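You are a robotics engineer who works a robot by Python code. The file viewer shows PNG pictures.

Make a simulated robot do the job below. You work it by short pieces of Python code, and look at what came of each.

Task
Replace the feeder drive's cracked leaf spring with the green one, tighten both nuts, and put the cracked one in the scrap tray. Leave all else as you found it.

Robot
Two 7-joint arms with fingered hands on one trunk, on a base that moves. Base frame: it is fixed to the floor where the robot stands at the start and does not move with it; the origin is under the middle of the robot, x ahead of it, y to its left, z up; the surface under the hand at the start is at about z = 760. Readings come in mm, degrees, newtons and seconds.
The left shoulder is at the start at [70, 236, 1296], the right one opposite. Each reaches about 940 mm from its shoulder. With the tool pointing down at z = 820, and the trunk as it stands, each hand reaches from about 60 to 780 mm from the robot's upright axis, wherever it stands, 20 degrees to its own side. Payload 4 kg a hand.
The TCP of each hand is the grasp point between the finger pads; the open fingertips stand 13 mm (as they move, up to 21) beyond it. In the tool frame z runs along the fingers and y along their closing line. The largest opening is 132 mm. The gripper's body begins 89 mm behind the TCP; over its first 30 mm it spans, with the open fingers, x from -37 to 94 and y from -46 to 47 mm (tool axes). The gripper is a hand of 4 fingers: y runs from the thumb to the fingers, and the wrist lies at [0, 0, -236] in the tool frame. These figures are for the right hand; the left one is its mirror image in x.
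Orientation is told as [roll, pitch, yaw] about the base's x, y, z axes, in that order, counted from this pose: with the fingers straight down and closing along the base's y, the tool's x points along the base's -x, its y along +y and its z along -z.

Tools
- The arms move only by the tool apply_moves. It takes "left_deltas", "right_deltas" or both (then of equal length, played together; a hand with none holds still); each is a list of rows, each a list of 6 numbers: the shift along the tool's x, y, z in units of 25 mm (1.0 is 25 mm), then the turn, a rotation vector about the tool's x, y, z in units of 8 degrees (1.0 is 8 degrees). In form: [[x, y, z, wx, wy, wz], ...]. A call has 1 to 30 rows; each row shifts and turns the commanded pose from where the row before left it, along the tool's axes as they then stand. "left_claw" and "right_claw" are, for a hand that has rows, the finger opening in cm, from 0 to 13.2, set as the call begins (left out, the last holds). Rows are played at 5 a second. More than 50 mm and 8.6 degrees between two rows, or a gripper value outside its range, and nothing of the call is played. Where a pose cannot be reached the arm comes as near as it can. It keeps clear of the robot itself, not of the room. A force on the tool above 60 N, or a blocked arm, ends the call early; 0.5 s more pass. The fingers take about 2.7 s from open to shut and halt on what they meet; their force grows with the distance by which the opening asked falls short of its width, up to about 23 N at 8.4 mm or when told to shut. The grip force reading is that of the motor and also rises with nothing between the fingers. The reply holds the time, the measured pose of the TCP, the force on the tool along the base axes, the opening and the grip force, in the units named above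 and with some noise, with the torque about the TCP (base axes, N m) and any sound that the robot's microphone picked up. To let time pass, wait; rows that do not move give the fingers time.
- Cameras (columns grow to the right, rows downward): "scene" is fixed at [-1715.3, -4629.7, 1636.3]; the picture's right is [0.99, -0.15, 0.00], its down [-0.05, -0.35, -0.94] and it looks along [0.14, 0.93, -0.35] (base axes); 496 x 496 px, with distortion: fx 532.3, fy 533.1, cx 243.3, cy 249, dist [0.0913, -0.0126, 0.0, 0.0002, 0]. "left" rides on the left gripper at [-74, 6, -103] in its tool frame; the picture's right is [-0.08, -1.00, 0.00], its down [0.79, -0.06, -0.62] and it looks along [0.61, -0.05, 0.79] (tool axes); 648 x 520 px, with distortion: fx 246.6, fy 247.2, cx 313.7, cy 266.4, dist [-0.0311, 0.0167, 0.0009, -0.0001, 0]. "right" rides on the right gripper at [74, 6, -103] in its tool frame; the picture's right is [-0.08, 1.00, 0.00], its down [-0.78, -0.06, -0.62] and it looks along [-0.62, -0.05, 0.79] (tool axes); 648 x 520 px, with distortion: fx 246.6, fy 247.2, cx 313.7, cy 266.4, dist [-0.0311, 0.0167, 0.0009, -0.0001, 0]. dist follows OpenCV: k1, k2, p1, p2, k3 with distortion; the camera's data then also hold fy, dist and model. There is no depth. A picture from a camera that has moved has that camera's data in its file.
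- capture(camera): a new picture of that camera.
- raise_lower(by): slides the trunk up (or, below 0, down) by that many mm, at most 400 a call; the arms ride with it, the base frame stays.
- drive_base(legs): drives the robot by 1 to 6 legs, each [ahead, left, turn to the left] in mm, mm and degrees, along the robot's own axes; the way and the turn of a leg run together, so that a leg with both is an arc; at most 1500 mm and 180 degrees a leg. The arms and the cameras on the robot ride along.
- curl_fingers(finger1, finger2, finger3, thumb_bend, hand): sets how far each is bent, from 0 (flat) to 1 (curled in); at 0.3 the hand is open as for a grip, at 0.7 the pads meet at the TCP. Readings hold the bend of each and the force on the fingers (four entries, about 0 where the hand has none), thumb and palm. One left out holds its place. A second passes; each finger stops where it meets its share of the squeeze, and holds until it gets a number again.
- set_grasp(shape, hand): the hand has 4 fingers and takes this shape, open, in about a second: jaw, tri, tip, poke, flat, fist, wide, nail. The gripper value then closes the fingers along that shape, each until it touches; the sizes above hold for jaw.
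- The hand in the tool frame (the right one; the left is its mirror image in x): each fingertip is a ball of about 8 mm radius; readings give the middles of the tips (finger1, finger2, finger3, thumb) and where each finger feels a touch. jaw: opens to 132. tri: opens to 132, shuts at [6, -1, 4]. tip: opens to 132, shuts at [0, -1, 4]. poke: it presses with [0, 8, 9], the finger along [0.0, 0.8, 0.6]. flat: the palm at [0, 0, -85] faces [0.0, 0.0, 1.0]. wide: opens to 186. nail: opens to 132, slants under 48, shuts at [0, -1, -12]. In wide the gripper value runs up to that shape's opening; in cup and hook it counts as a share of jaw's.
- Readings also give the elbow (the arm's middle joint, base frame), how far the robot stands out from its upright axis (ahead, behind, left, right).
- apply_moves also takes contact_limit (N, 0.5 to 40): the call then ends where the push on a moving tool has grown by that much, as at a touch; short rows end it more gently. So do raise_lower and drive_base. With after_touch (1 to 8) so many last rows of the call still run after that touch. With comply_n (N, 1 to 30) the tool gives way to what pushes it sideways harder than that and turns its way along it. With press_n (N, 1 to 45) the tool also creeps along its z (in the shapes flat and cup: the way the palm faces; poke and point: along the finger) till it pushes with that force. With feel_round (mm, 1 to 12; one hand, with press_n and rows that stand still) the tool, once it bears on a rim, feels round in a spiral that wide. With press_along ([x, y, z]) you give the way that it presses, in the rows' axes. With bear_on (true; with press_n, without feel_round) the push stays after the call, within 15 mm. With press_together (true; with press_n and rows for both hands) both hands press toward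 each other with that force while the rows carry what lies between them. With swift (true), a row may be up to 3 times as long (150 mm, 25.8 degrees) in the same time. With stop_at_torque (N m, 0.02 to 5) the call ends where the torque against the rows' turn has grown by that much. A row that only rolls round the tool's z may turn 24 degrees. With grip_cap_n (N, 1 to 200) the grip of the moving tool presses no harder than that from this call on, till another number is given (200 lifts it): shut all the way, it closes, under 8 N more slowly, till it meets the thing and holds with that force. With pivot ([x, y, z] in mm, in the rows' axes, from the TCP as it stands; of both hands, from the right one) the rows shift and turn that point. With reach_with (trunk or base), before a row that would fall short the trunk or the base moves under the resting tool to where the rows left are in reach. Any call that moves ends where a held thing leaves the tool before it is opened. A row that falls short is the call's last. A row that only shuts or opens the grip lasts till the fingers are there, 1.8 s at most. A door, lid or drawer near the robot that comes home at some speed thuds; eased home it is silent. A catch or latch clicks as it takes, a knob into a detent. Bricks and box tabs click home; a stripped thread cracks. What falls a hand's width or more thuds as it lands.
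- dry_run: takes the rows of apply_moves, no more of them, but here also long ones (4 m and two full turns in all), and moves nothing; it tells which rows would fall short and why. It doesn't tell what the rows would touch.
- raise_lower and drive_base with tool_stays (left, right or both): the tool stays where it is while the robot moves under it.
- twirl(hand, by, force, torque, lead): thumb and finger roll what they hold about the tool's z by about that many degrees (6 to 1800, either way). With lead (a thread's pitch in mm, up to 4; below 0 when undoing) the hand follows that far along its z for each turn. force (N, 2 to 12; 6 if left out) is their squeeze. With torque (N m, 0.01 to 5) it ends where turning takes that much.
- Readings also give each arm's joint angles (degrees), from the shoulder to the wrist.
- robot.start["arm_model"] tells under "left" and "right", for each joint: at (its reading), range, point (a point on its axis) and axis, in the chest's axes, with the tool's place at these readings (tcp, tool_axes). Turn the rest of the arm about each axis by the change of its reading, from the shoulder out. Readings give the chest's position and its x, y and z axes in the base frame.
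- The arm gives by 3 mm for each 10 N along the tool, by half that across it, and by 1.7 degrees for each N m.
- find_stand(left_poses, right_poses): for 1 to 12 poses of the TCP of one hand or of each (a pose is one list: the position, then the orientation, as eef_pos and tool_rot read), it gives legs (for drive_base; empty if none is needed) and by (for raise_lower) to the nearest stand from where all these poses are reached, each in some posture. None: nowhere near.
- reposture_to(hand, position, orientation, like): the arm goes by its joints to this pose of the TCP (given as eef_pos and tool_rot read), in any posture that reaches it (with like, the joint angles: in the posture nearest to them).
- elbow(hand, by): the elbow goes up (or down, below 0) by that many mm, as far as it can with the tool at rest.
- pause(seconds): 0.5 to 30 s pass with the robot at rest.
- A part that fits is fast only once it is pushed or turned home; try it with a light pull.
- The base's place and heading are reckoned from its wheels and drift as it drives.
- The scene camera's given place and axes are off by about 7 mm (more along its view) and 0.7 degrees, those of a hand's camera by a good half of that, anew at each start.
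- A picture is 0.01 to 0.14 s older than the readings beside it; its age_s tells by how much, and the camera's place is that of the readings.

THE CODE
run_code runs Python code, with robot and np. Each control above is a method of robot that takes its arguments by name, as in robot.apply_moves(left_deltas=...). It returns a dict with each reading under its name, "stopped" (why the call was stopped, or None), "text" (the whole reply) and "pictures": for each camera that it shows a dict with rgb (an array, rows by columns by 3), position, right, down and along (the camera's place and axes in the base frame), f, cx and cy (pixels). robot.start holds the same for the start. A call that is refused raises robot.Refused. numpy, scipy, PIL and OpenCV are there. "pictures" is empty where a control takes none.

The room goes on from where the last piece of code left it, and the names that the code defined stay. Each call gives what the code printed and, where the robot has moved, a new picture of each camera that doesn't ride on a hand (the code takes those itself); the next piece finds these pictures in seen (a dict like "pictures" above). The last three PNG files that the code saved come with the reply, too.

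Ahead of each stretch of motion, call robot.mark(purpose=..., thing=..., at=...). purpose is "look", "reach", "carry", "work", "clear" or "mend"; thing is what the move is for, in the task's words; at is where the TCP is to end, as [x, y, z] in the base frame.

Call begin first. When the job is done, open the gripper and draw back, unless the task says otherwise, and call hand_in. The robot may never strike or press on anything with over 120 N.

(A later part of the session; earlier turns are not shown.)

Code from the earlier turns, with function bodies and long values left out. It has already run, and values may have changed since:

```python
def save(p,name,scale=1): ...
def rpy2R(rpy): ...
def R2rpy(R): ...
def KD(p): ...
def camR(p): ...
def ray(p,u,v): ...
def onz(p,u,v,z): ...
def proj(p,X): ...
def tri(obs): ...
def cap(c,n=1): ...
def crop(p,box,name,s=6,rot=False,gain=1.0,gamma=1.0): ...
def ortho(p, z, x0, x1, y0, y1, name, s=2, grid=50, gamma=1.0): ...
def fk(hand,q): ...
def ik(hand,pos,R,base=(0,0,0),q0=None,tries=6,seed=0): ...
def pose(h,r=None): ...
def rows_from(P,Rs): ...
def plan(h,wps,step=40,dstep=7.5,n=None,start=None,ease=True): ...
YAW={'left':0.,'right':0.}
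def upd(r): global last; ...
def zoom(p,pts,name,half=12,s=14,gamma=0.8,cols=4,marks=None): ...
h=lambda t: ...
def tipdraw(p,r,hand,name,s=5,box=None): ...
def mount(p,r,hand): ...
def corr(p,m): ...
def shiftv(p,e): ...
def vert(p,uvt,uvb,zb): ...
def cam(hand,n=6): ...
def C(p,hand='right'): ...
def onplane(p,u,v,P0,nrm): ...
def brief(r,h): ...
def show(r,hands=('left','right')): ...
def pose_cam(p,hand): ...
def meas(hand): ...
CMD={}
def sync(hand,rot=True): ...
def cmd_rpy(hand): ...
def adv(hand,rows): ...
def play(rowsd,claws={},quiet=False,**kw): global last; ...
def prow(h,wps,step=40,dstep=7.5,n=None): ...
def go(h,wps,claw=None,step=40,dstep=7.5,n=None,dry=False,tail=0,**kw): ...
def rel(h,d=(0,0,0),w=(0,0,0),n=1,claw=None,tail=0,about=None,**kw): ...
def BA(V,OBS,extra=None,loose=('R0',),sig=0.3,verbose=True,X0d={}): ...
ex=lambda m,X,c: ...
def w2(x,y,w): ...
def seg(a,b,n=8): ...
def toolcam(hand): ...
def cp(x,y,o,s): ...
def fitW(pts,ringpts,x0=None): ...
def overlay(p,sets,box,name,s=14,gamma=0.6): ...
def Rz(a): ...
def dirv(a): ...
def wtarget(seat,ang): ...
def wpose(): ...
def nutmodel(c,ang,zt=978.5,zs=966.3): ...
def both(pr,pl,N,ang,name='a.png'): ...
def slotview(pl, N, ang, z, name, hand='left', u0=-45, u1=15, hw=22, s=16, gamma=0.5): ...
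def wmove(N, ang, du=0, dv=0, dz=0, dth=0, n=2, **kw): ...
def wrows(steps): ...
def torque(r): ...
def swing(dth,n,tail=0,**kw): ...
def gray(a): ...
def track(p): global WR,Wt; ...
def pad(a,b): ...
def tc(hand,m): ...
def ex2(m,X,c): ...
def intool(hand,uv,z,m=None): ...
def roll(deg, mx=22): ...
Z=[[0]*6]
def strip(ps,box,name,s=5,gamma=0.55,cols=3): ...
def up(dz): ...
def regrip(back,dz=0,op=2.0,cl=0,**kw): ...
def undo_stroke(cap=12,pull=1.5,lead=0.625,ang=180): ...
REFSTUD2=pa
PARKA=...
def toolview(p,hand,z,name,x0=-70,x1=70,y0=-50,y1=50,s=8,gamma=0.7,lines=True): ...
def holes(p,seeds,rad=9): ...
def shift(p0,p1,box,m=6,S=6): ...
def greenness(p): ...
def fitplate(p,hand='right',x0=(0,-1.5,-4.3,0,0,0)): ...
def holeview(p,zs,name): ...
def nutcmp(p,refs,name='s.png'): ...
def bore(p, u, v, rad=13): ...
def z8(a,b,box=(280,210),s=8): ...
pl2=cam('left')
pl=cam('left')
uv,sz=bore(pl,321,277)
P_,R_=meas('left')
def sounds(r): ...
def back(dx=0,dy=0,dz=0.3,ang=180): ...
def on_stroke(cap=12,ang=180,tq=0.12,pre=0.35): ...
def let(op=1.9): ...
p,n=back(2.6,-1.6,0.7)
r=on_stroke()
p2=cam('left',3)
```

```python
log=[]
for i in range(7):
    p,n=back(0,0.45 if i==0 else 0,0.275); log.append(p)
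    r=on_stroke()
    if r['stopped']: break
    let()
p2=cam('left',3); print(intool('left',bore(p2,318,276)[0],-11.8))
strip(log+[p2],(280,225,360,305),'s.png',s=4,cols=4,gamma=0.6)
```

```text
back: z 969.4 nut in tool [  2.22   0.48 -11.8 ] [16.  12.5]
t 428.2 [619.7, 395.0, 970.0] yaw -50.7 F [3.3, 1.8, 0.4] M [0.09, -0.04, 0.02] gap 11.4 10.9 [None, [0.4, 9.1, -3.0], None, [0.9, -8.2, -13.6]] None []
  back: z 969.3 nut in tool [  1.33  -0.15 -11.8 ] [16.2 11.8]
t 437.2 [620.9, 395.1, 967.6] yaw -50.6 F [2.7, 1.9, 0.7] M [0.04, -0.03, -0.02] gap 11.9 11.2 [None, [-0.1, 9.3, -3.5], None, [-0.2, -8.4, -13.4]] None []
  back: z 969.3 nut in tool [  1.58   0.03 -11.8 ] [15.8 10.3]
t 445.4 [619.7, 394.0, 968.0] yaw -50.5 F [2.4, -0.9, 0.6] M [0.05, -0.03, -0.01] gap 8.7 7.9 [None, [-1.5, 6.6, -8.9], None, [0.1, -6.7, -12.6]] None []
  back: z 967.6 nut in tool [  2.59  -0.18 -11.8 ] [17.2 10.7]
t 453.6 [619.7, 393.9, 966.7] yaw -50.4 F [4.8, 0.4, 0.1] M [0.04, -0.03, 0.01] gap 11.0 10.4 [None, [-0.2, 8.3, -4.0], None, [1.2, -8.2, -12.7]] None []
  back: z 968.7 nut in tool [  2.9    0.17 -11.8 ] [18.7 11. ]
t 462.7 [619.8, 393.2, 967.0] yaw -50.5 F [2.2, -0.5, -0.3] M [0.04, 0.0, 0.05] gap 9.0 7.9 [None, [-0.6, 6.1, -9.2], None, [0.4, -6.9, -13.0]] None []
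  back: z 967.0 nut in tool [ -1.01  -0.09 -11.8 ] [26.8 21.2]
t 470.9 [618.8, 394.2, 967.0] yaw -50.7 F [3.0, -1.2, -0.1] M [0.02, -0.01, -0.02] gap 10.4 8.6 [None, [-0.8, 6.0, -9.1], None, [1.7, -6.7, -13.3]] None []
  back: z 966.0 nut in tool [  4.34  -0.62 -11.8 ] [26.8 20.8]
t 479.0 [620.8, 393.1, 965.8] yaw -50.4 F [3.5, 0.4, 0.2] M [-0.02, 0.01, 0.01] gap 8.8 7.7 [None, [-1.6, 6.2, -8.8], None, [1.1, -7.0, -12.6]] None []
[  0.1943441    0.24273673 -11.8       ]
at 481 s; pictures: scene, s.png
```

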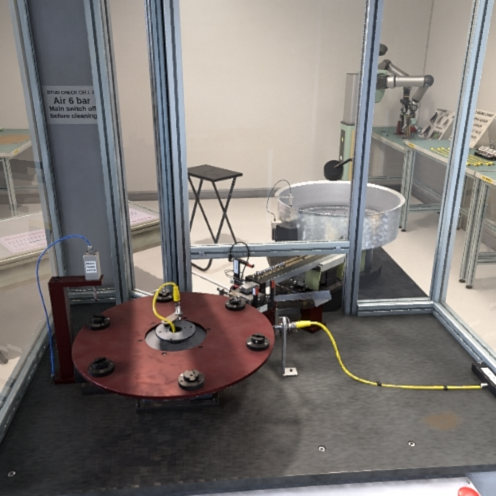

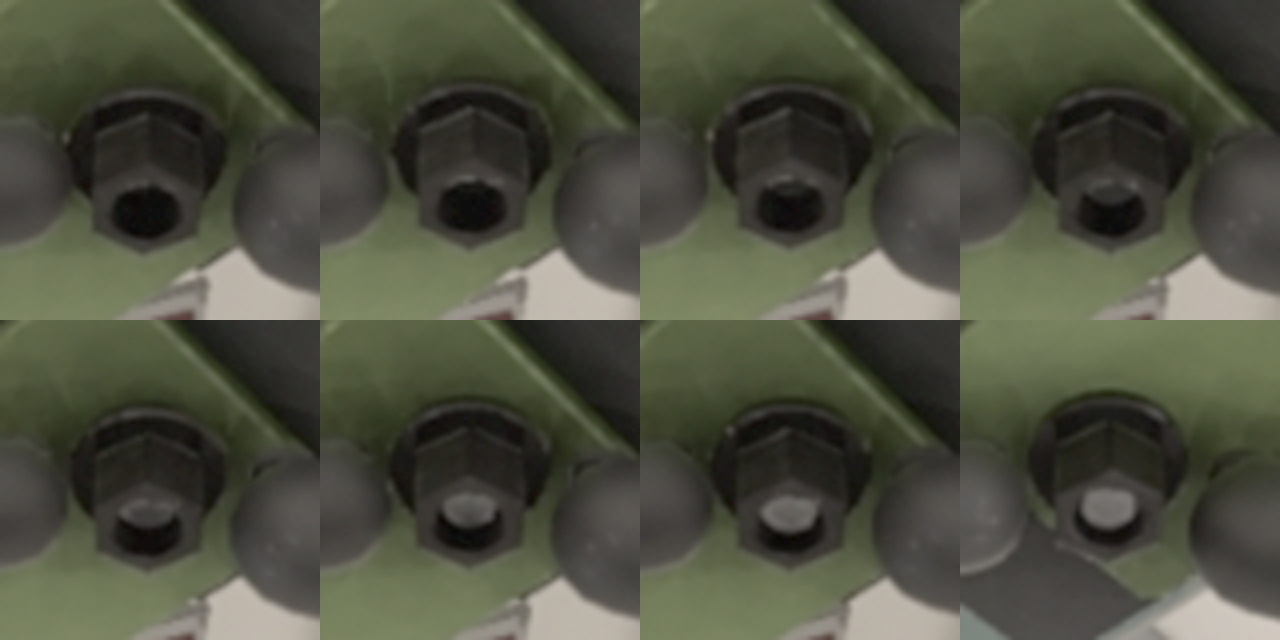

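```python
def seat_stroke(ang=180,tq=0.08,cap=14,mx=12):
    r=play({'left':Z},{'left':0},quiet=True,grip_cap_n=cap); g=r['left_finger_gap']
    r=play({'left':up(-0.2)+roll(-ang,mx)+Z*2},quiet=True,stop_at_torque=tq)
    print('t',r['time_s'],r['left_eef_pos'],'yaw',r['left_tool_rot'][2],'F',r['left_contact_force'],'M',r['left_moment'],'gap',g,r['left_finger_gap'],r.get('left_touch'),r['stopped'],sounds(r)); return r
p,n=back(0,0,0.275)
r=seat_stroke()
p2=cam('left'); strip([p,p2],(270,215,370,315),'s.png',s=6,cols=2,gamma=0.5)
```

```text
back: z 966.4 nut in tool [  3.49   0.02 -11.8 ] [26.8 20.5]
t 488.9 [617.6, 395.9, 965.0] yaw -50.5 F [-2.3, 4.9, 3.4] M [-0.04, -0.03, 0.08] gap 9.7 8.8 [None, [-2.5, 7.3, -6.4], None, [-3.3, -8.3, -9.1]] None []
at 489 s; pictures: scene, s.png
```

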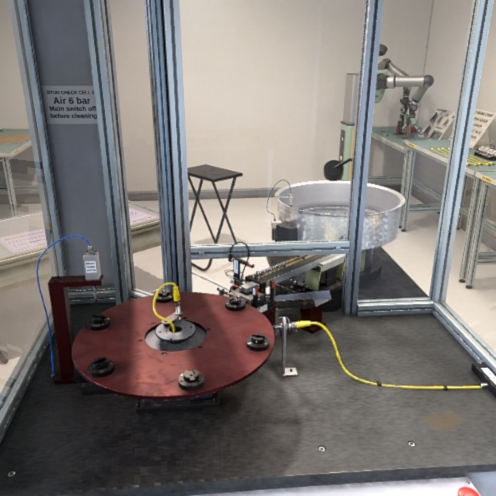

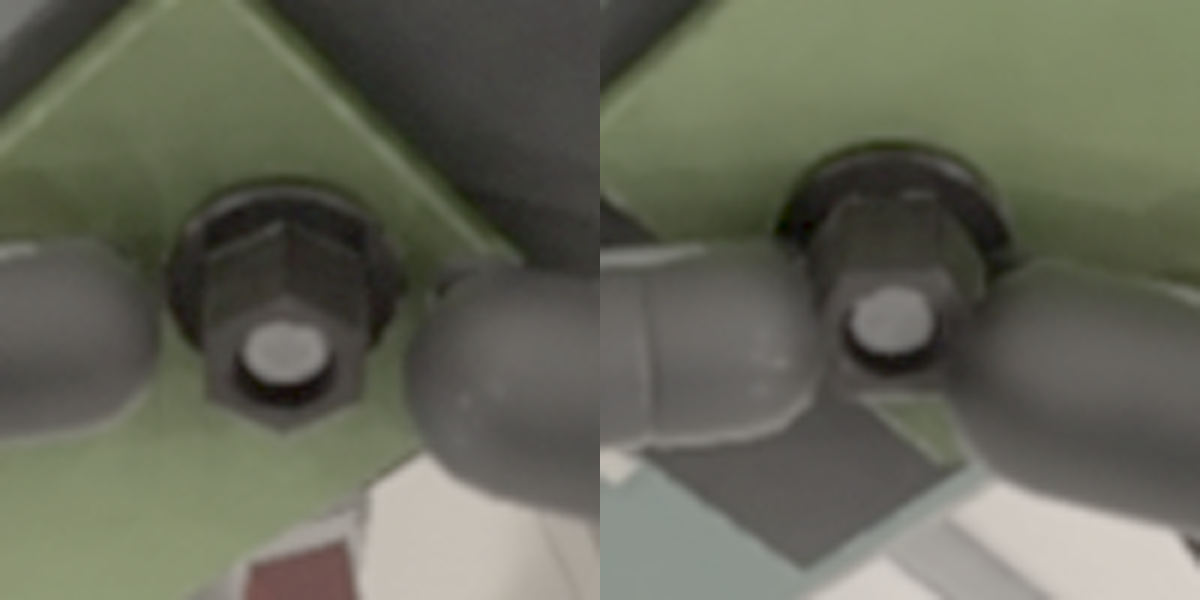

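```python
robot.mark(purpose='clear',thing='far nut',at=[600,405,995])
let(2.4); pB=cam('left')
Pc,Rc=CMD['left']; sync('left',rot=False); print(CMD['left'][0])
ortho(C(pB,'left'),977.3,600,636,376,412,'o.png',s=20,grid=5,gamma=0.45)
wp=[([617,395,992],[0,0,-45]),([560,405,1000],[0,0,0]),([490,412,900],[0,0,60]),([479,410.5,800],[0,0,90]),([479,410.5,764],[0,0,90])]
go('left',wp,step=35,dstep=8,dry=True)
```

```text
[617.56906715 395.58766733 965.70217445]
21 every row is in reach
left fingertips at the last pose, as now bent (base frame): [[378.0, 434.0, 776.0], [460.0, 411.0, 775.0], [381.0, 388.0, 773.0], [502.0, 410.0, 777.0]]
at 491 s; pictures: scene, o.png
```

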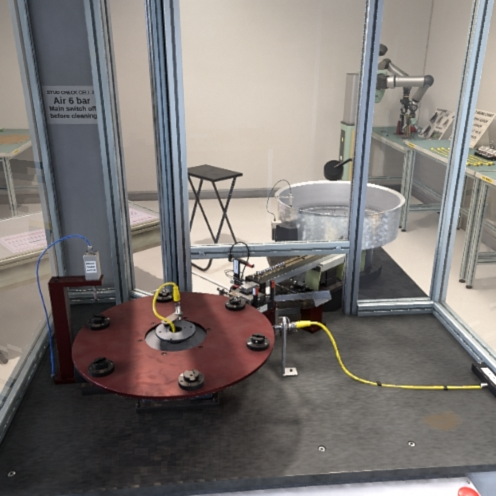

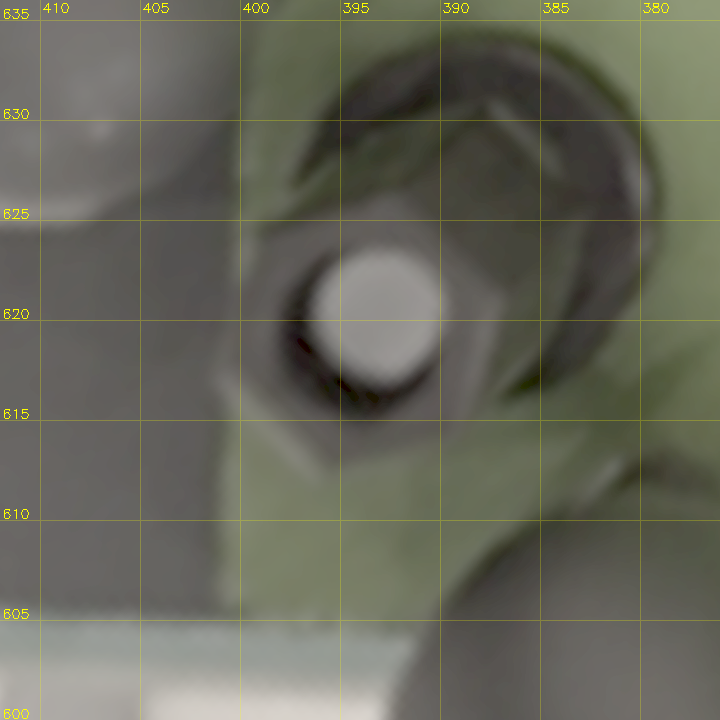

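```python
robot.mark(purpose='reach',thing='near nut',at=[479,410.5,760])
r=go('left',wp,step=35,dstep=8)
pl=cam('left'); nutcmp(pl,[PARKA[1]]); P_,R_=meas('left'); print(P_)
uv,sz=bore(pl,318,273); nA=intool('left',uv,P_[2]-772); print(uv,sz,nA)
```

```text
t 496.1 stopped: None
  left [480.6, 410.8, 763.4] [0.1, -0.3, 89.8] F [-0.2, -0.6, 1.3] M [0.02, -0.02, 0.0] gap 25.0 grip 0.0
  cmd left [479.  410.5 764. ] [ 0.  0. 90.]
[480.87169676 411.34687191 763.08214201]
[312.1564606  273.88027012] (np.float64(15.666666666666666), np.float64(12.666666666666666)) [ 2.28040371  2.34930498 -8.91785799]
at 496 s; pictures: scene, s.png
```

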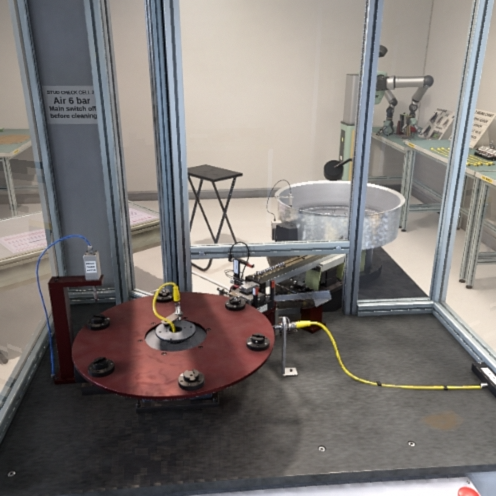

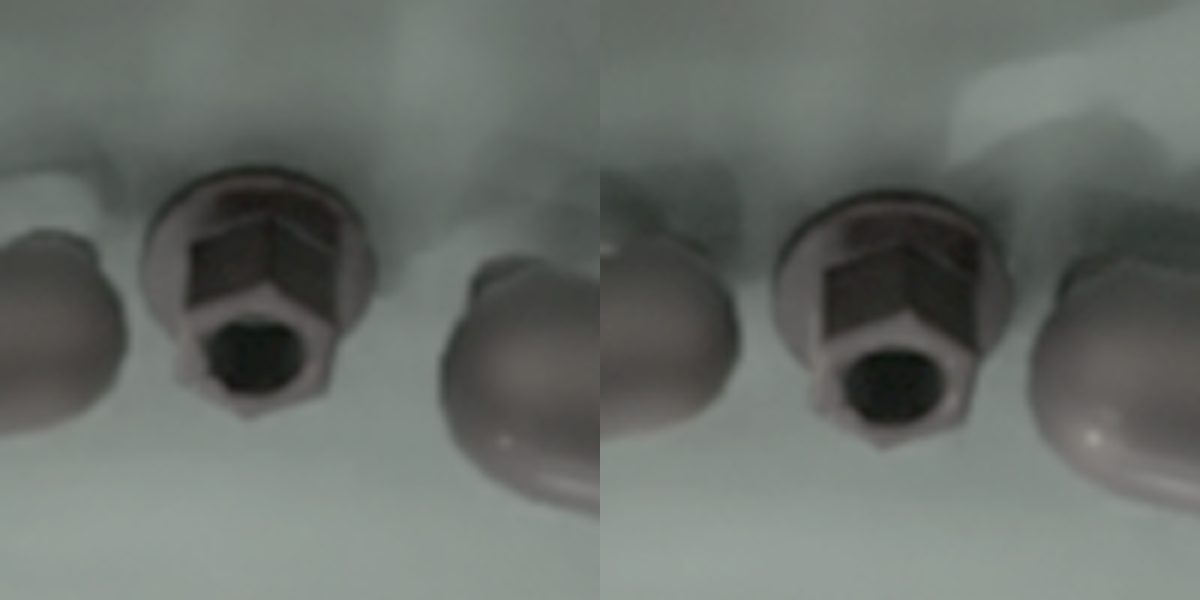

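```python
Pc,Rc=CMD['left']
r=go('left',[(Pc+Rc@np.array([2.0,3.0,2.8]),[0,0,90])],n=2,quiet=True); print(r['left_eef_pos'],r['left_contact_force'])
r=play({'left':Z},{'left':0},grip_cap_n=10,quiet=True); print(r['left_finger_gap'],r.get('left_touch'))
robot.mark(purpose='carry',thing='near nut',at=[614.4,313.6,972])
r=play({'left':up(6)+up(10)+up(10)},quiet=True); print(r['left_finger_gap'],r.get('left_touch'),r['stopped'])
pl=cam('left',3); nutcmp(pl,[REFSTUD2]); print(bore(pl,318,276))
wp=[([485,400,880],[0,0,125]),([530,355,990],[0,0,175]),([600,318,997],[0,0,222]),([615,313.6,984],[0,0,230])]
go('left',wp,step=30,dstep=8,dry=True)
```

```text
[476.4, 409.2, 762.0] [-0.1, 0.6, 0.1]
8.4 [None, [0.3, 4.9, -10.9], None, [0.2, -8.2, -12.5]]
8.5 [None, [0.0, 4.9, -11.1], None, [0.2, -8.8, -11.4]] None
(array([320.51122268, 274.10398208]), (np.float64(21.333333333333332), np.float64(12.333333333333334)))
19 every row is in reach
left fingertips at the last pose, as now bent (base frame): [[666.0, 240.0, 982.0], [623.0, 306.0, 995.0], [691.0, 279.0, 980.0], [604.0, 322.0, 997.0]]
at 500 s; pictures: scene, s.png
```

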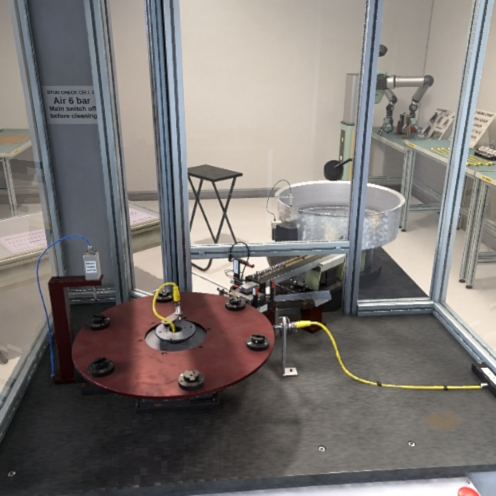

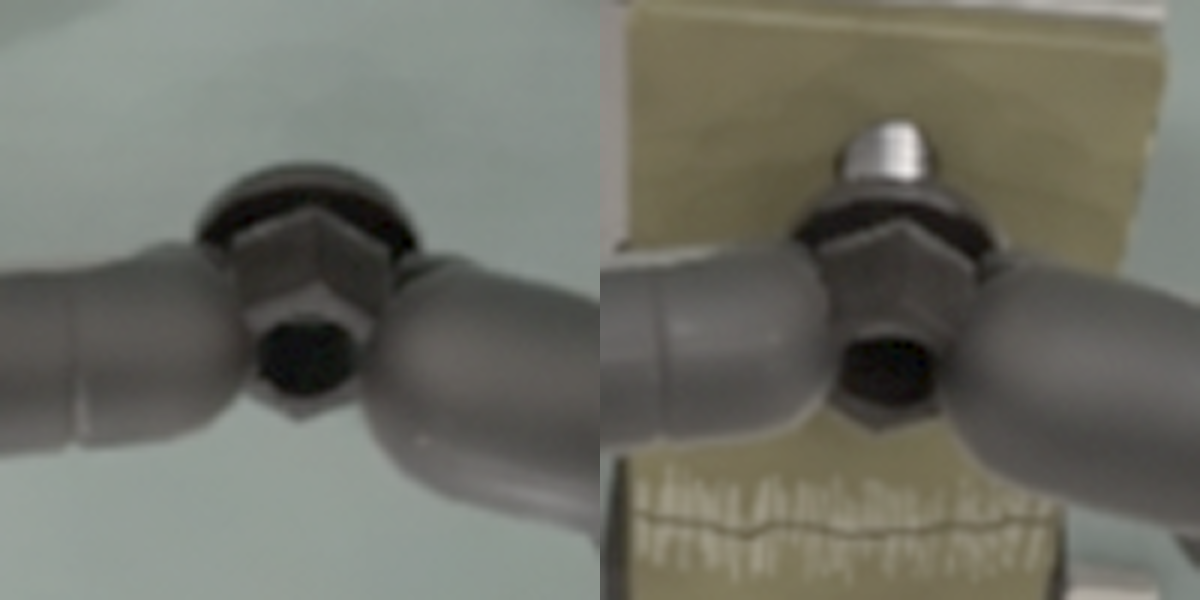

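```python
r=go('left',wp,step=30,dstep=8,tail=1); brief(r,'left')
pl=cam('left'); strip([pl,REFSTUD2],(280,205,360,295),'s.png',s=8,cols=2,gamma=0.6); P_,R_=meas('left'); print(P_,R2rpy(R_)); print(pose_cam(REFSTUD2,'left')[0])
```

```text
t 504.0 stopped: None
  left [614.0, 312.8, 982.4] [-0.3, 0.2, -130.5] F [-0.1, 0.3, -0.6] M [0.0, 0.03, 0.01] gap 8.0 grip 9.9
  cmd left [615.  313.6 984. ] [  0.   0. 230.]
    bend [0.19, 0.74, 0.26, 0.9]
    finger forces [0.0, 7.7, 0.0, 0.0, 7.6, 0.0]
    fingertips [[-23.0, 85.2, 1.1], [0.2, 9.9, -11.2], [23.6, 79.2, 3.3], [0.1, -14.7, -13.3]]
    touch [None, [0.0, 3.2, -9.9], None, [0.1, -9.4, -11.4]]
    joint angles [108.1, 28.1, -113.3, 109.6, -71.3, 10.0, 129.2]
[614.85582793 312.37154556 982.56422926] [  -0.3434875     0.17462552 -130.50269013]
[617.42359319 312.02072129 982.50907171]
at 504 s; pictures: scene, s.png
```

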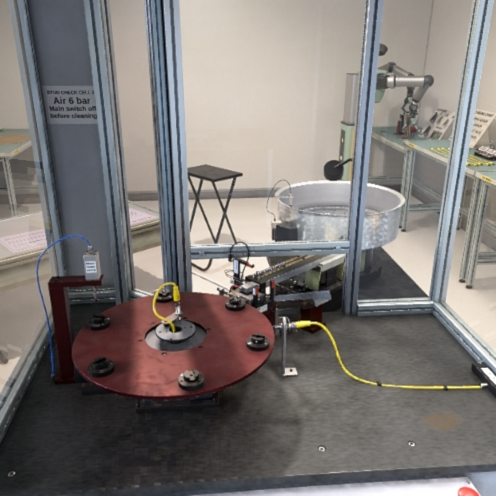

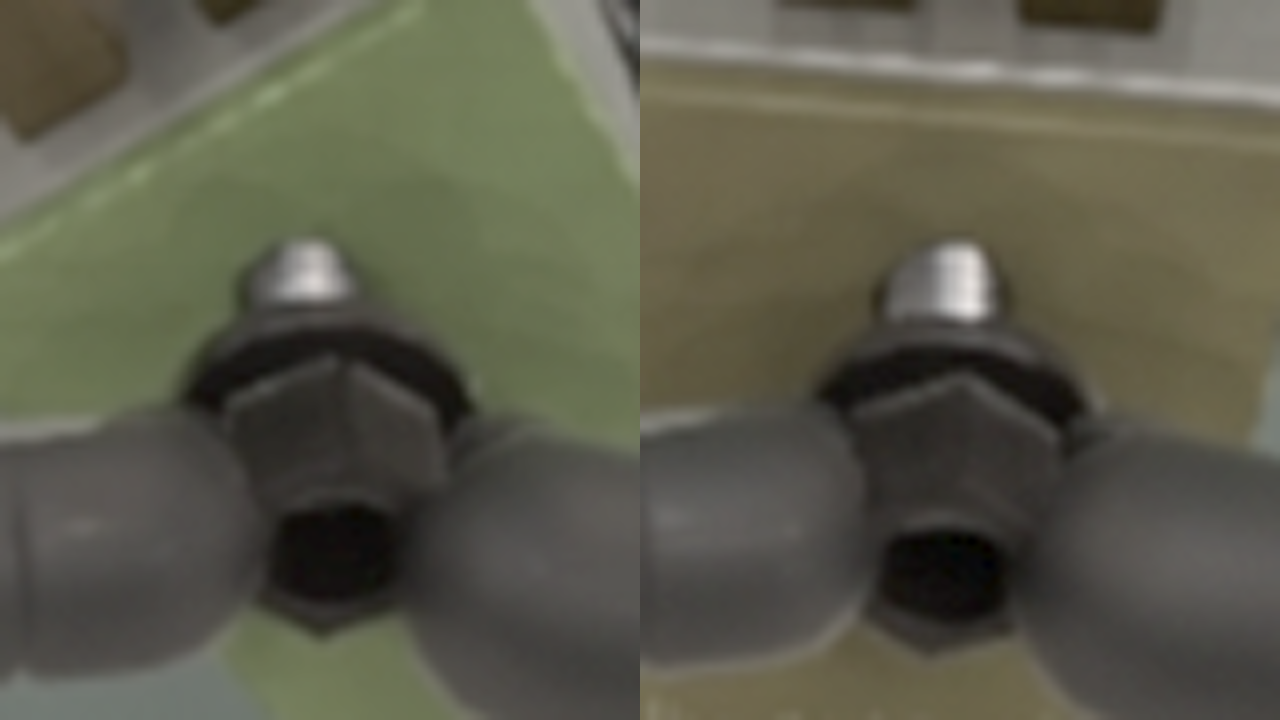

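```python
bx=(280,205)
for nm,st,fl,bo,zz,dz in [('now',(303,238),(333,303),(334,552),982.5,1.0),('ref',(308,240),(316,320),(303,575),982.0,0)]:
    s_=intool('left',z8(*st,bx),zz-965.0)+[4.2,0,0]; f_=intool('left',z8(*fl,bx),dz)+[10,0,0]; b_=intool('left',z8(*bo,bx),dz-12)
    print(nm,'stud',s_.round(2),'flange',f_.round(2),'bore',b_.round(2))
    if nm=='now': dd=s_-f_; fA=f_.copy()
dd=np.array([dd[0]+0.45,dd[1]+0.1,0]); print(dd)
Pc,Rc=CMD['left']; d=Rc@dd
r=go('left',[(Pc+d+[0,0,-2.5],[0,0,230])],n=1,quiet=True)
r=go('left',[(Pc+d+[0,0,-12],[0,0,230])],step=2.0,contact_limit=3,tail=2); brief(r,'left')
pl=cam('left'); strip([pl,REFSTUD2],(280,205,360,295),'s.png',s=8,cols=2,gamma=0.6); P_,R_=meas('left'); print(P_,R2rpy(R_))
```

```text
now stud [-0.49  0.19 17.5 ] flange [ 0.03 -1.04  1.  ] bore [ -0.06  -1.86 -11.  ]
ref stud [-0.65 -0.14 17.  ] flange [ 0.71 -0.04  0.  ] bore [  1.05  -0.09 -12.  ]
[-0.0672357   1.33924283  0.        ]
t 506.5 stopped: stopped in row 6 (left hand): the force on the tool changed by as much as was asked; the commanded pose now lies on the row's line, as far along as the tool got
  left [617.2, 312.7, 975.7] [-0.3, 0.1, -129.9] F [-1.0, 1.8, -0.4] M [-0.01, 0.02, -0.02] gap 7.6 grip 10.1
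  cmd left [617.1 312.1 975.6] [  0.   0. 230.]
    bend [0.19, 0.74, 0.26, 0.9]
    finger forces [0.0, 6.2, 0.0, 0.0, 8.4, 0.0]
    fingertips [[-23.0, 85.2, 1.1], [-0.4, 10.4, -12.1], [23.6, 79.2, 3.3], [0.0, -15.8, -13.6]]
    touch [None, [-0.3, 3.8, -7.1], None, [0.1, -8.8, -8.0]]
    joint angles [107.0, 27.7, -113.6, 108.7, -70.9, 9.3, 129.2]
[617.1290171  312.14043435 975.64609765] [-3.26989615e-01  1.11847298e-01 -1.29931358e+02]
at 506 s; pictures: scene, s.png
```

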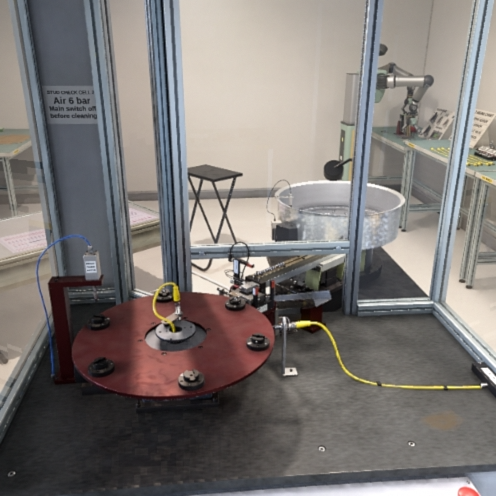

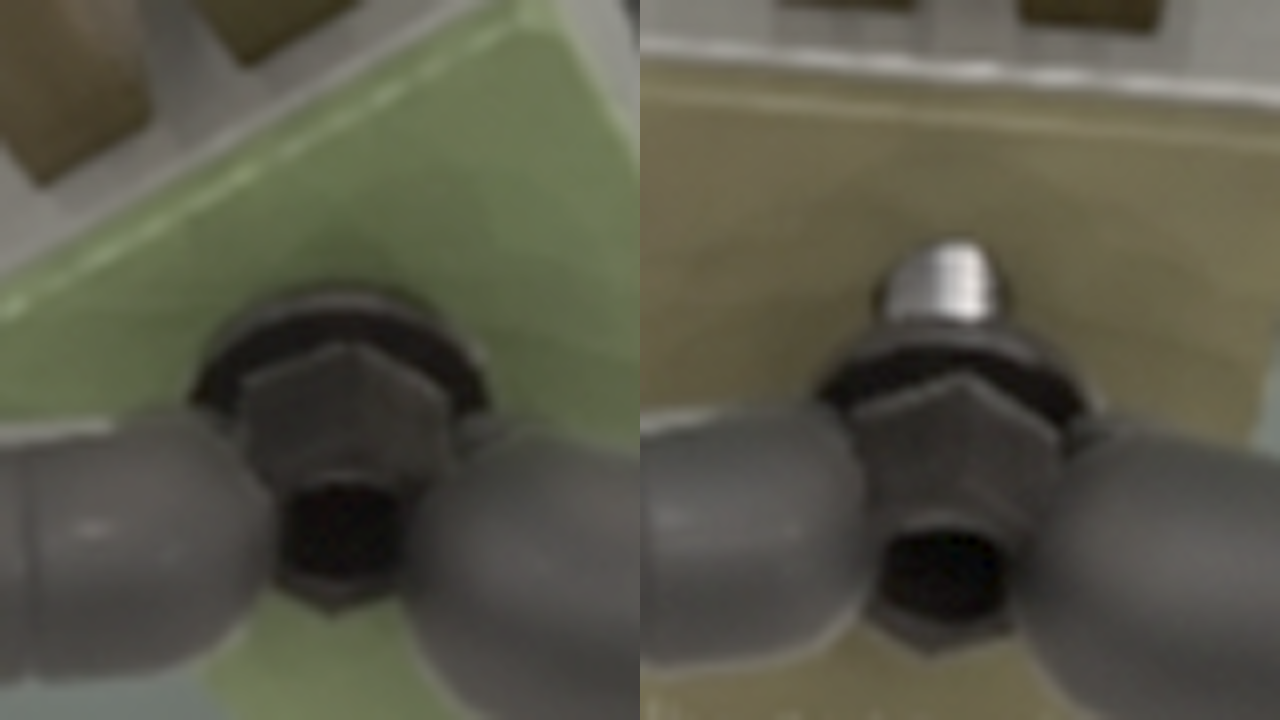

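```python
robot.mark(purpose='work',thing='near nut',at=[614.4,313.6,965])
r=play({'left':[[0,-0.7/25,0.8/25,0,0,0]]+Z*5},press_n=2.5); brief(r,'left')
pl=cam('left'); strip([pl,REFSTUD2],(280,205,360,295),'s.png',s=8,cols=2,gamma=0.6)
```

```text
t 507.9 stopped: None
  left [617.2, 312.6, 975.6] [-0.3, 0.1, -129.9] F [-1.7, 3.5, 1.9] M [0.0, 0.03, -0.01] gap 7.6 grip 10.0
  > left_mean force: [-1.48, 1.74, 2.9]
  > right_mean force: [0.12, 0.39, 0.21]
  cmd left [617.1 312.1 975.5] [  0.   0. 230.]
    bend [0.19, 0.74, 0.26, 0.9]
    finger forces [0.1, 7.1, 0.0, 0.1, 9.7, 0.1]
    fingertips [[-23.0, 85.2, 1.1], [-0.4, 10.4, -12.1], [23.6, 79.2, 3.3], [0.0, -15.8, -13.6]]
    touch [None, [0.0, 3.7, -6.7], None, [-0.4, -8.2, -8.1]]
    joint angles [107.0, 27.7, -113.5, 108.7, -70.9, 9.2, 129.2]
at 508 s; pictures: scene, s.png
```

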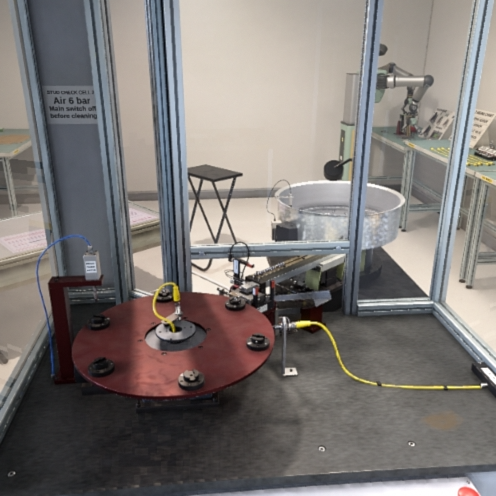

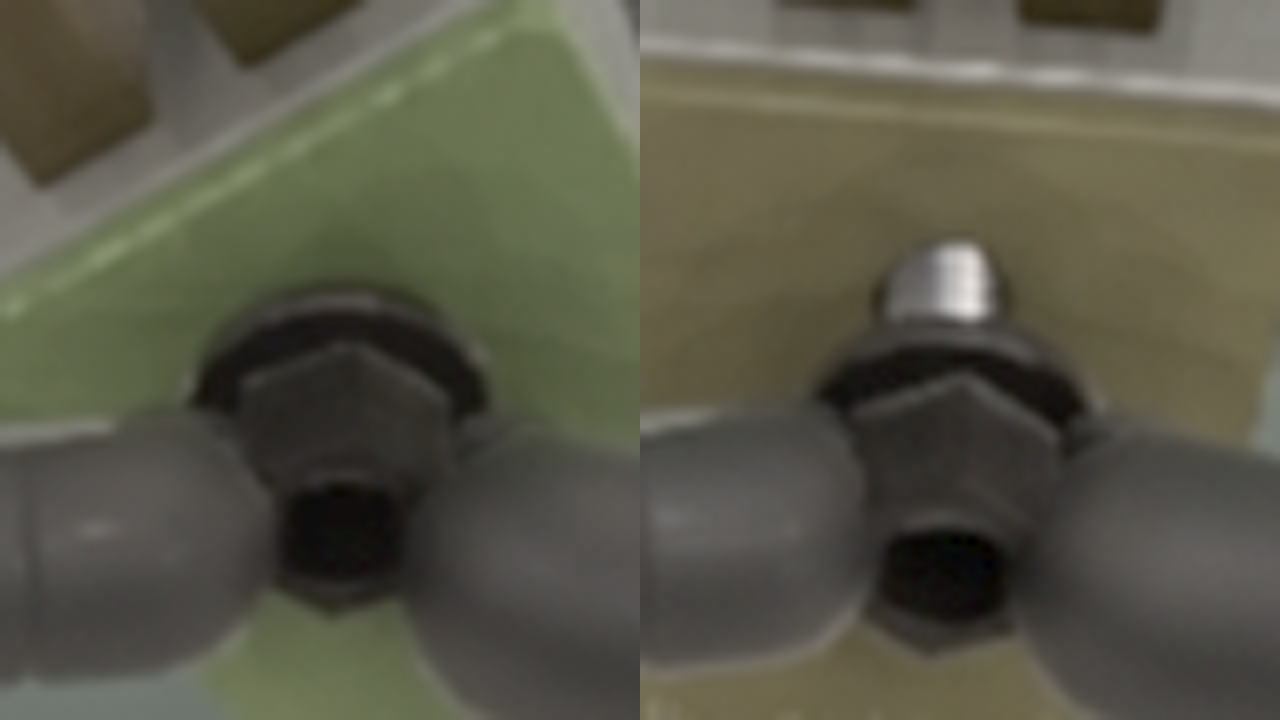

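```python
f_=intool('left',z8(345,287,bx),4.4)+[10,0,0]; b_=intool('left',z8(341,532,bx),4.4-12); print(f_,b_)
pv=(f_+b_)/2
r=play({'left':roll(-180)+Z*2},press_n=2.0,pivot=[float(pv[0]-0.6),float(pv[1]-0.2),0],stop_at_torque=0.15); brief(r,'left')
p=cam('left',3)
let(); p2=cam('left'); P_,R_=meas('left'); print(P_,R2rpy(R_)); uv,sz=bore(p2,321,272); print(uv,sz,intool('left',uv,P_[2]-982.9))
strip([p,p2],(270,215,370,315),'s.png',s=6,cols=2,gamma=0.6)
```

```text
[ 0.92549046 -1.9684967   4.4       ] [ 1.11690462 -2.4861217  -7.6       ]
t 510.5 stopped: None
  left [613.6, 314.9, 973.8] [0.3, -0.2, 49.8] F [-1.6, -0.3, -0.3] M [-0.03, -0.02, 0.0] gap 6.8 grip 10.1
  > left_mean force: [-0.47, 0.77, 2.25]
  > right_mean force: [-0.14, -0.2, 0.04]
  cmd left [613.  315.8 973.8] [ 3.000e-01 -1.000e-01  4.098e+02]
    bend [0.19, 0.74, 0.26, 0.9]
    finger forces [0.1, 7.6, 0.1, 0.1, 7.2, 0.0]
    fingertips [[-23.0, 85.2, 1.1], [-0.7, 10.5, -10.8], [23.6, 79.2, 3.3], [-0.2, -14.8, -12.1]]
    touch [None, [-1.8, 3.6, -5.7], None, [0.8, -9.1, -6.0]]
    joint angles [116.4, 23.9, -126.5, 111.2, -58.7, 13.7, -47.1]
[614.58064344 315.26050984 974.0287664 ] [ 0.25025182 -0.18790009 49.93915621]
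[320.57992814 270.94817139] (np.float64(17.0), np.float64(13.166666666666666)) [ 0.12220891 -1.59682719 -8.8712336 ]
at 512 s; pictures: scene, s.png
```

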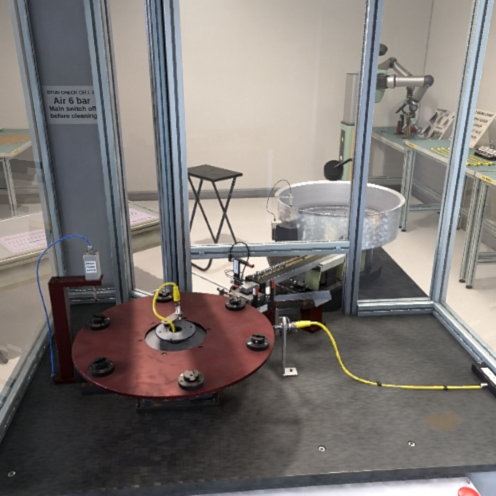

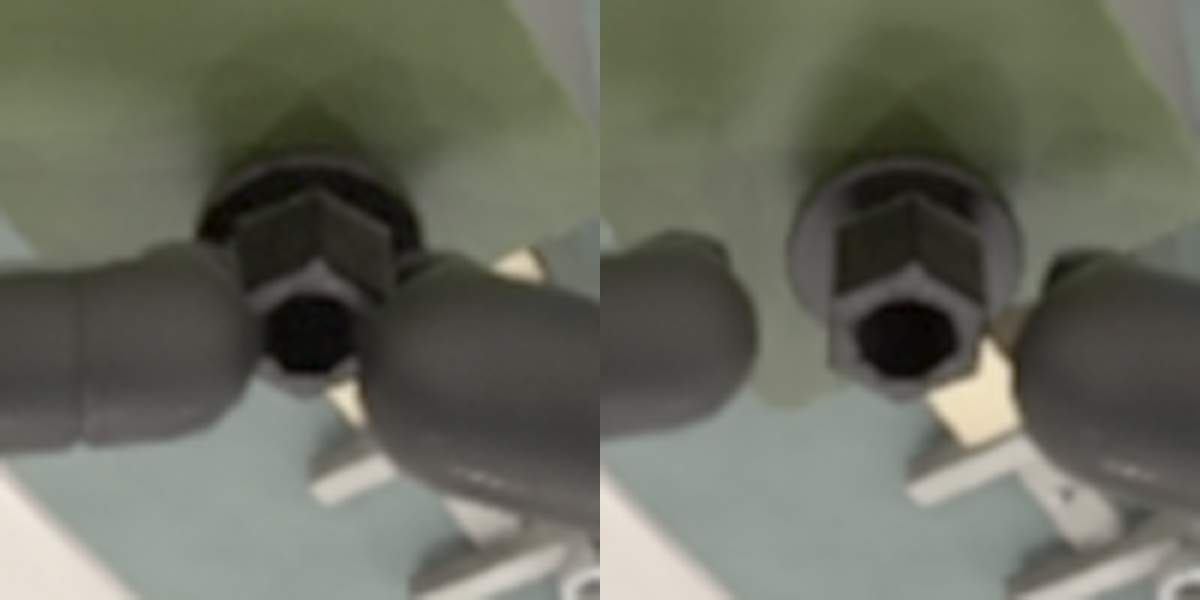

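```python
YAW['left']=50; CMD['left']=(P_,rpy2R([0,0,50]))
log=[]
for i in range(2):
    p,n=back(*((0,-1.7,2.9) if i==0 else (0,0,0.275))); log.append(p)
    r=on_stroke()
    if r['stopped']: break
    let(); p2=cam('left',3); log.append(p2); print('  end',intool('left',bore(p2,318,276)[0],-11.8).round(2))
strip(log,(280,225,360,305),'s.png',s=4,cols=4,gamma=0.6)
```

```text
back: z 971.1 nut in tool [ -0.27  -0.06 -11.8 ] [17.2 12. ]
t 519.4 [615.7, 313.8, 970.9] yaw 49.5 F [-1.4, -2.7, 0.2] M [0.02, -0.03, 0.02] gap 7.8 7.8 [None, [-0.6, 6.6, -10.2], None, [0.4, -7.3, -10.3]] None []
  end [  0.74  -0.79 -11.8 ]
  back: z 971.6 nut in tool [ -2.49   0.54 -11.8 ] [26.8 16.7]
t 527.5 [614.8, 313.3, 971.6] yaw 49.9 F [-0.4, -2.8, 0.4] M [0.02, 0.0, 0.04] gap 8.9 7.8 [None, [-0.3, 5.9, -8.4], None, [0.7, -6.9, -9.1]] None []
  end [ -0.4   -0.48 -11.8 ]
at 529 s; pictures: scene, s.png
```

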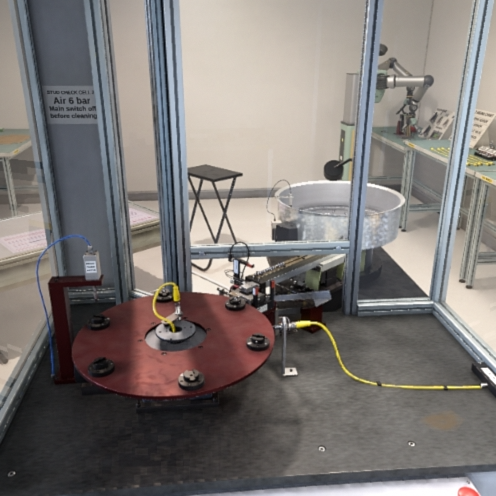

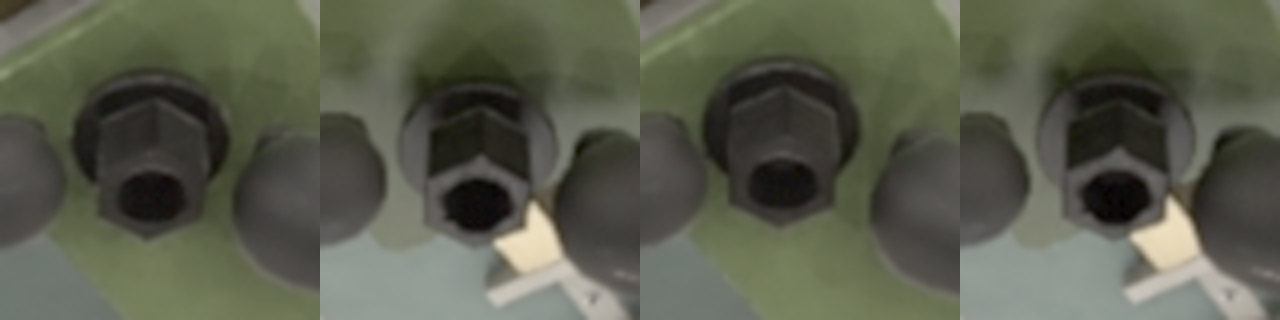

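```python
log=[]
for i in range(6):
    p,n=back(*((0.3,-0.3,1.5) if i==0 else (0,0,0.275))); log.append(p)
    r=on_stroke()
    if r['stopped']: break
    let()
p2=cam('left',3)
strip(log+[p2],(280,225,360,305),'s.png',s=4,cols=4,gamma=0.6)
```

```text
back: z 969.5 nut in tool [  0.39   0.9  -11.8 ] [17.3 11. ]
t 535.5 [613.5, 313.6, 968.8] yaw 49.7 F [0.0, 0.8, -0.5] M [0.04, -0.03, -0.02] gap 8.7 7.8 [None, [-0.8, 5.3, -9.3], None, [0.4, -6.9, -12.4]] None []
  back: z 970.3 nut in tool [  0.25   0.67 -11.8 ] [17.5 11. ]
t 543.6 [614.4, 313.4, 969.7] yaw 49.8 F [-0.5, -0.7, 2.6] M [0.02, 0.02, 0.01] gap 8.8 8.8 [None, [-1.1, 6.5, -9.5], None, [0.0, -7.1, -11.8]] None []
  back: z 968.5 nut in tool [  1.74   1.3  -11.8 ] [17.5 10.2]
t 551.4 [615.1, 314.7, 967.4] yaw 49.8 F [-0.9, -2.4, -0.6] M [0.03, 0.0, 0.02] gap 10.2 8.2 [None, [-0.6, 6.0, -9.0], None, [0.9, -7.8, -11.9]] None []
  back: z 967.5 nut in tool [  2.08   0.5  -11.8 ] [18.  10.3]
t 559.5 [614.8, 314.2, 967.1] yaw 49.5 F [-2.6, -0.3, -0.2] M [0.05, -0.02, 0.04] gap 11.4 8.9 [None, [-0.8, 5.9, -8.8], None, [0.6, -7.2, -12.5]] None []
  back: z 967.1 nut in tool [ -1.22  -0.29 -11.8 ] [26.8 20.2]
t 567.8 [615.2, 314.8, 967.8] yaw 49.8 F [-1.3, 0.4, -0.1] M [0.0, 0.02, 0.02] gap 9.3 8.6 [None, [-1.1, 5.5, -9.2], None, [1.2, -7.4, -11.7]] None []
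  back: z 967.8 nut in tool [ -1.23  -0.09 -11.8 ] [26.8 21.5]
t 576.1 [615.1, 314.8, 967.4] yaw 49.6 F [0.4, -0.8, -0.4] M [0.01, 0.01, 0.03] gap 9.7 9.1 [None, [-0.6, 6.0, -9.2], None, [0.7, -6.6, -12.3]] None []
at 578 s; pictures: scene, s.png
```

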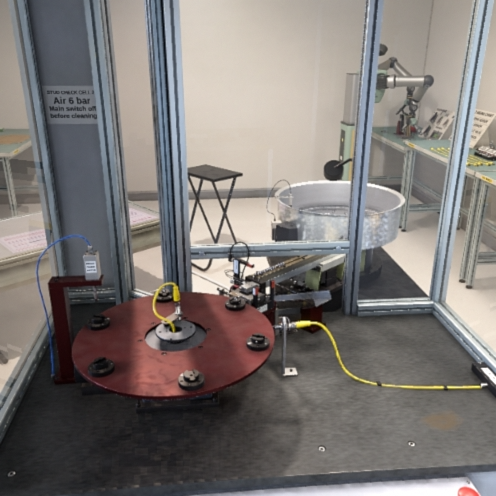

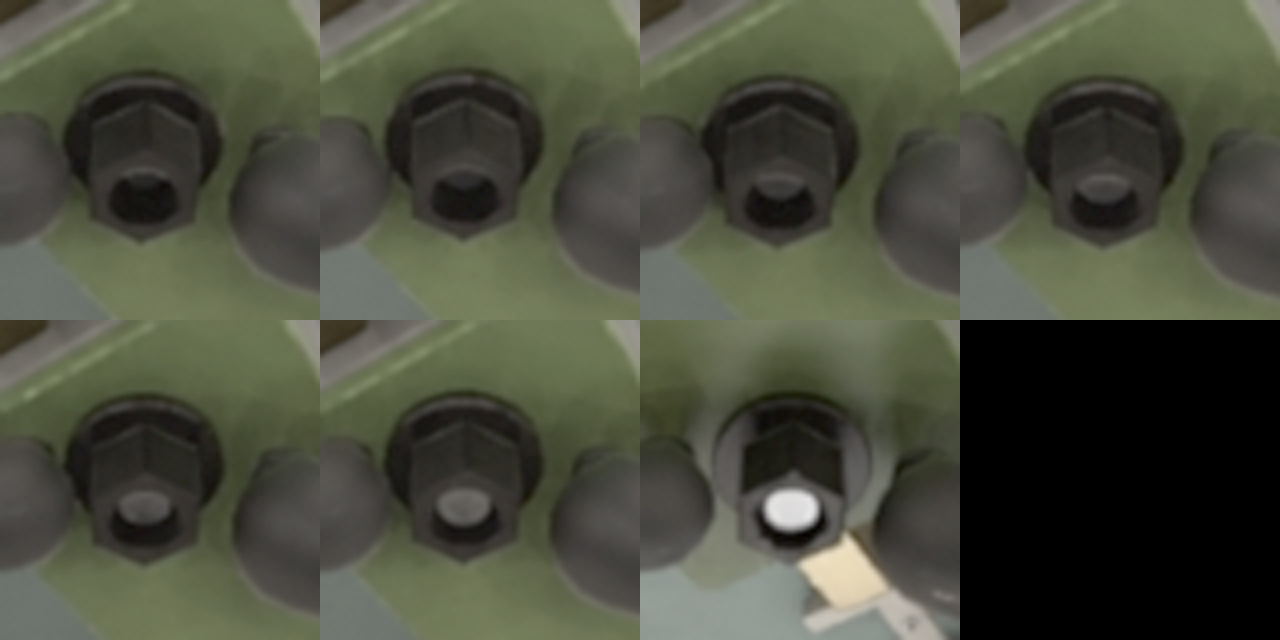

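```python
p,n=back(0,0,0.5)
r=seat_stroke(tq=0.06)
p2=cam('left'); strip([p,p2],(270,215,370,315),'s.png',s=6,cols=2,gamma=0.5)
```

```text
back: z 965.9 nut in tool [ -1.29  -0.2  -11.8 ] [26.8 21.2]
t 586.3 [615.4, 315.7, 966.0] yaw 50.0 F [2.9, 1.1, 2.6] M [-0.02, 0.05, 0.03] gap 8.9 8.9 [None, [2.3, 7.5, -7.1], None, [1.3, -7.8, -9.4]] None []
at 586 s; pictures: scene, s.png
```

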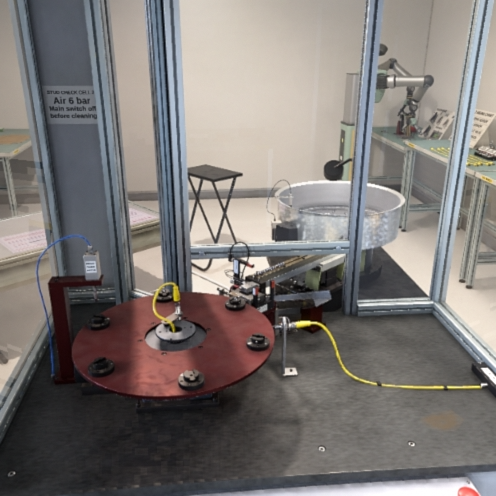

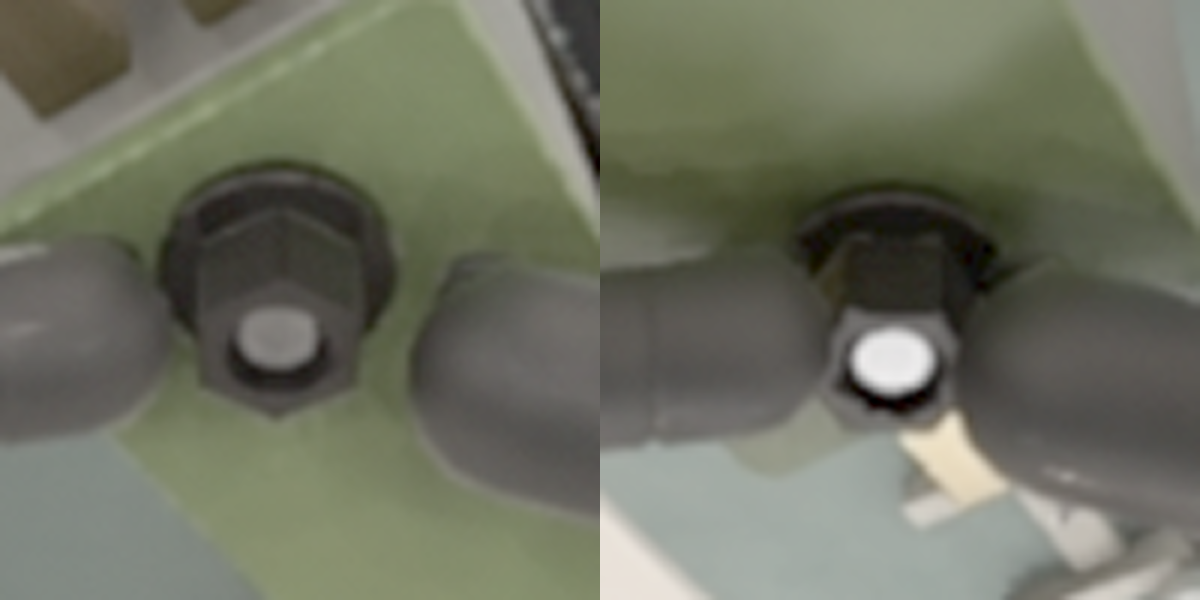

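```python
robot.mark(purpose='clear',thing='near nut',at=[672,360,1025])
let(2.4); pA=cam('left'); sync('left',rot=False); print(CMD['left'][0],cmd_rpy('left'))
ortho(C(pA,'left'),977.3,597,633,296,332,'o.png',s=20,grid=5,gamma=0.45)
wp=[([616,316,995],[0,0,58]),([645,335,1025],[0,0,115]),([672,360,1025],[0,0,180])]
go('left',wp,step=25,dstep=8,dry=True)
pr=cam('right'); save(pr,'r.png',2)
ortho(C(pr),775,420,600,-110,90,'o2.png',s=5,grid=20,gamma=0.8)
```

```text
[614.92395861 315.64460006 966.46152428] [ 0.  0. 50.]
18 every row is in reach
left fingertips at the last pose, as now bent (base frame): [[648.0, 260.0, 1032.0], [672.0, 337.0, 1035.0], [694.0, 255.0, 1036.0], [672.0, 380.0, 1036.0]]
at 588 s; pictures: scene, o.png, r.png, o2.png
```

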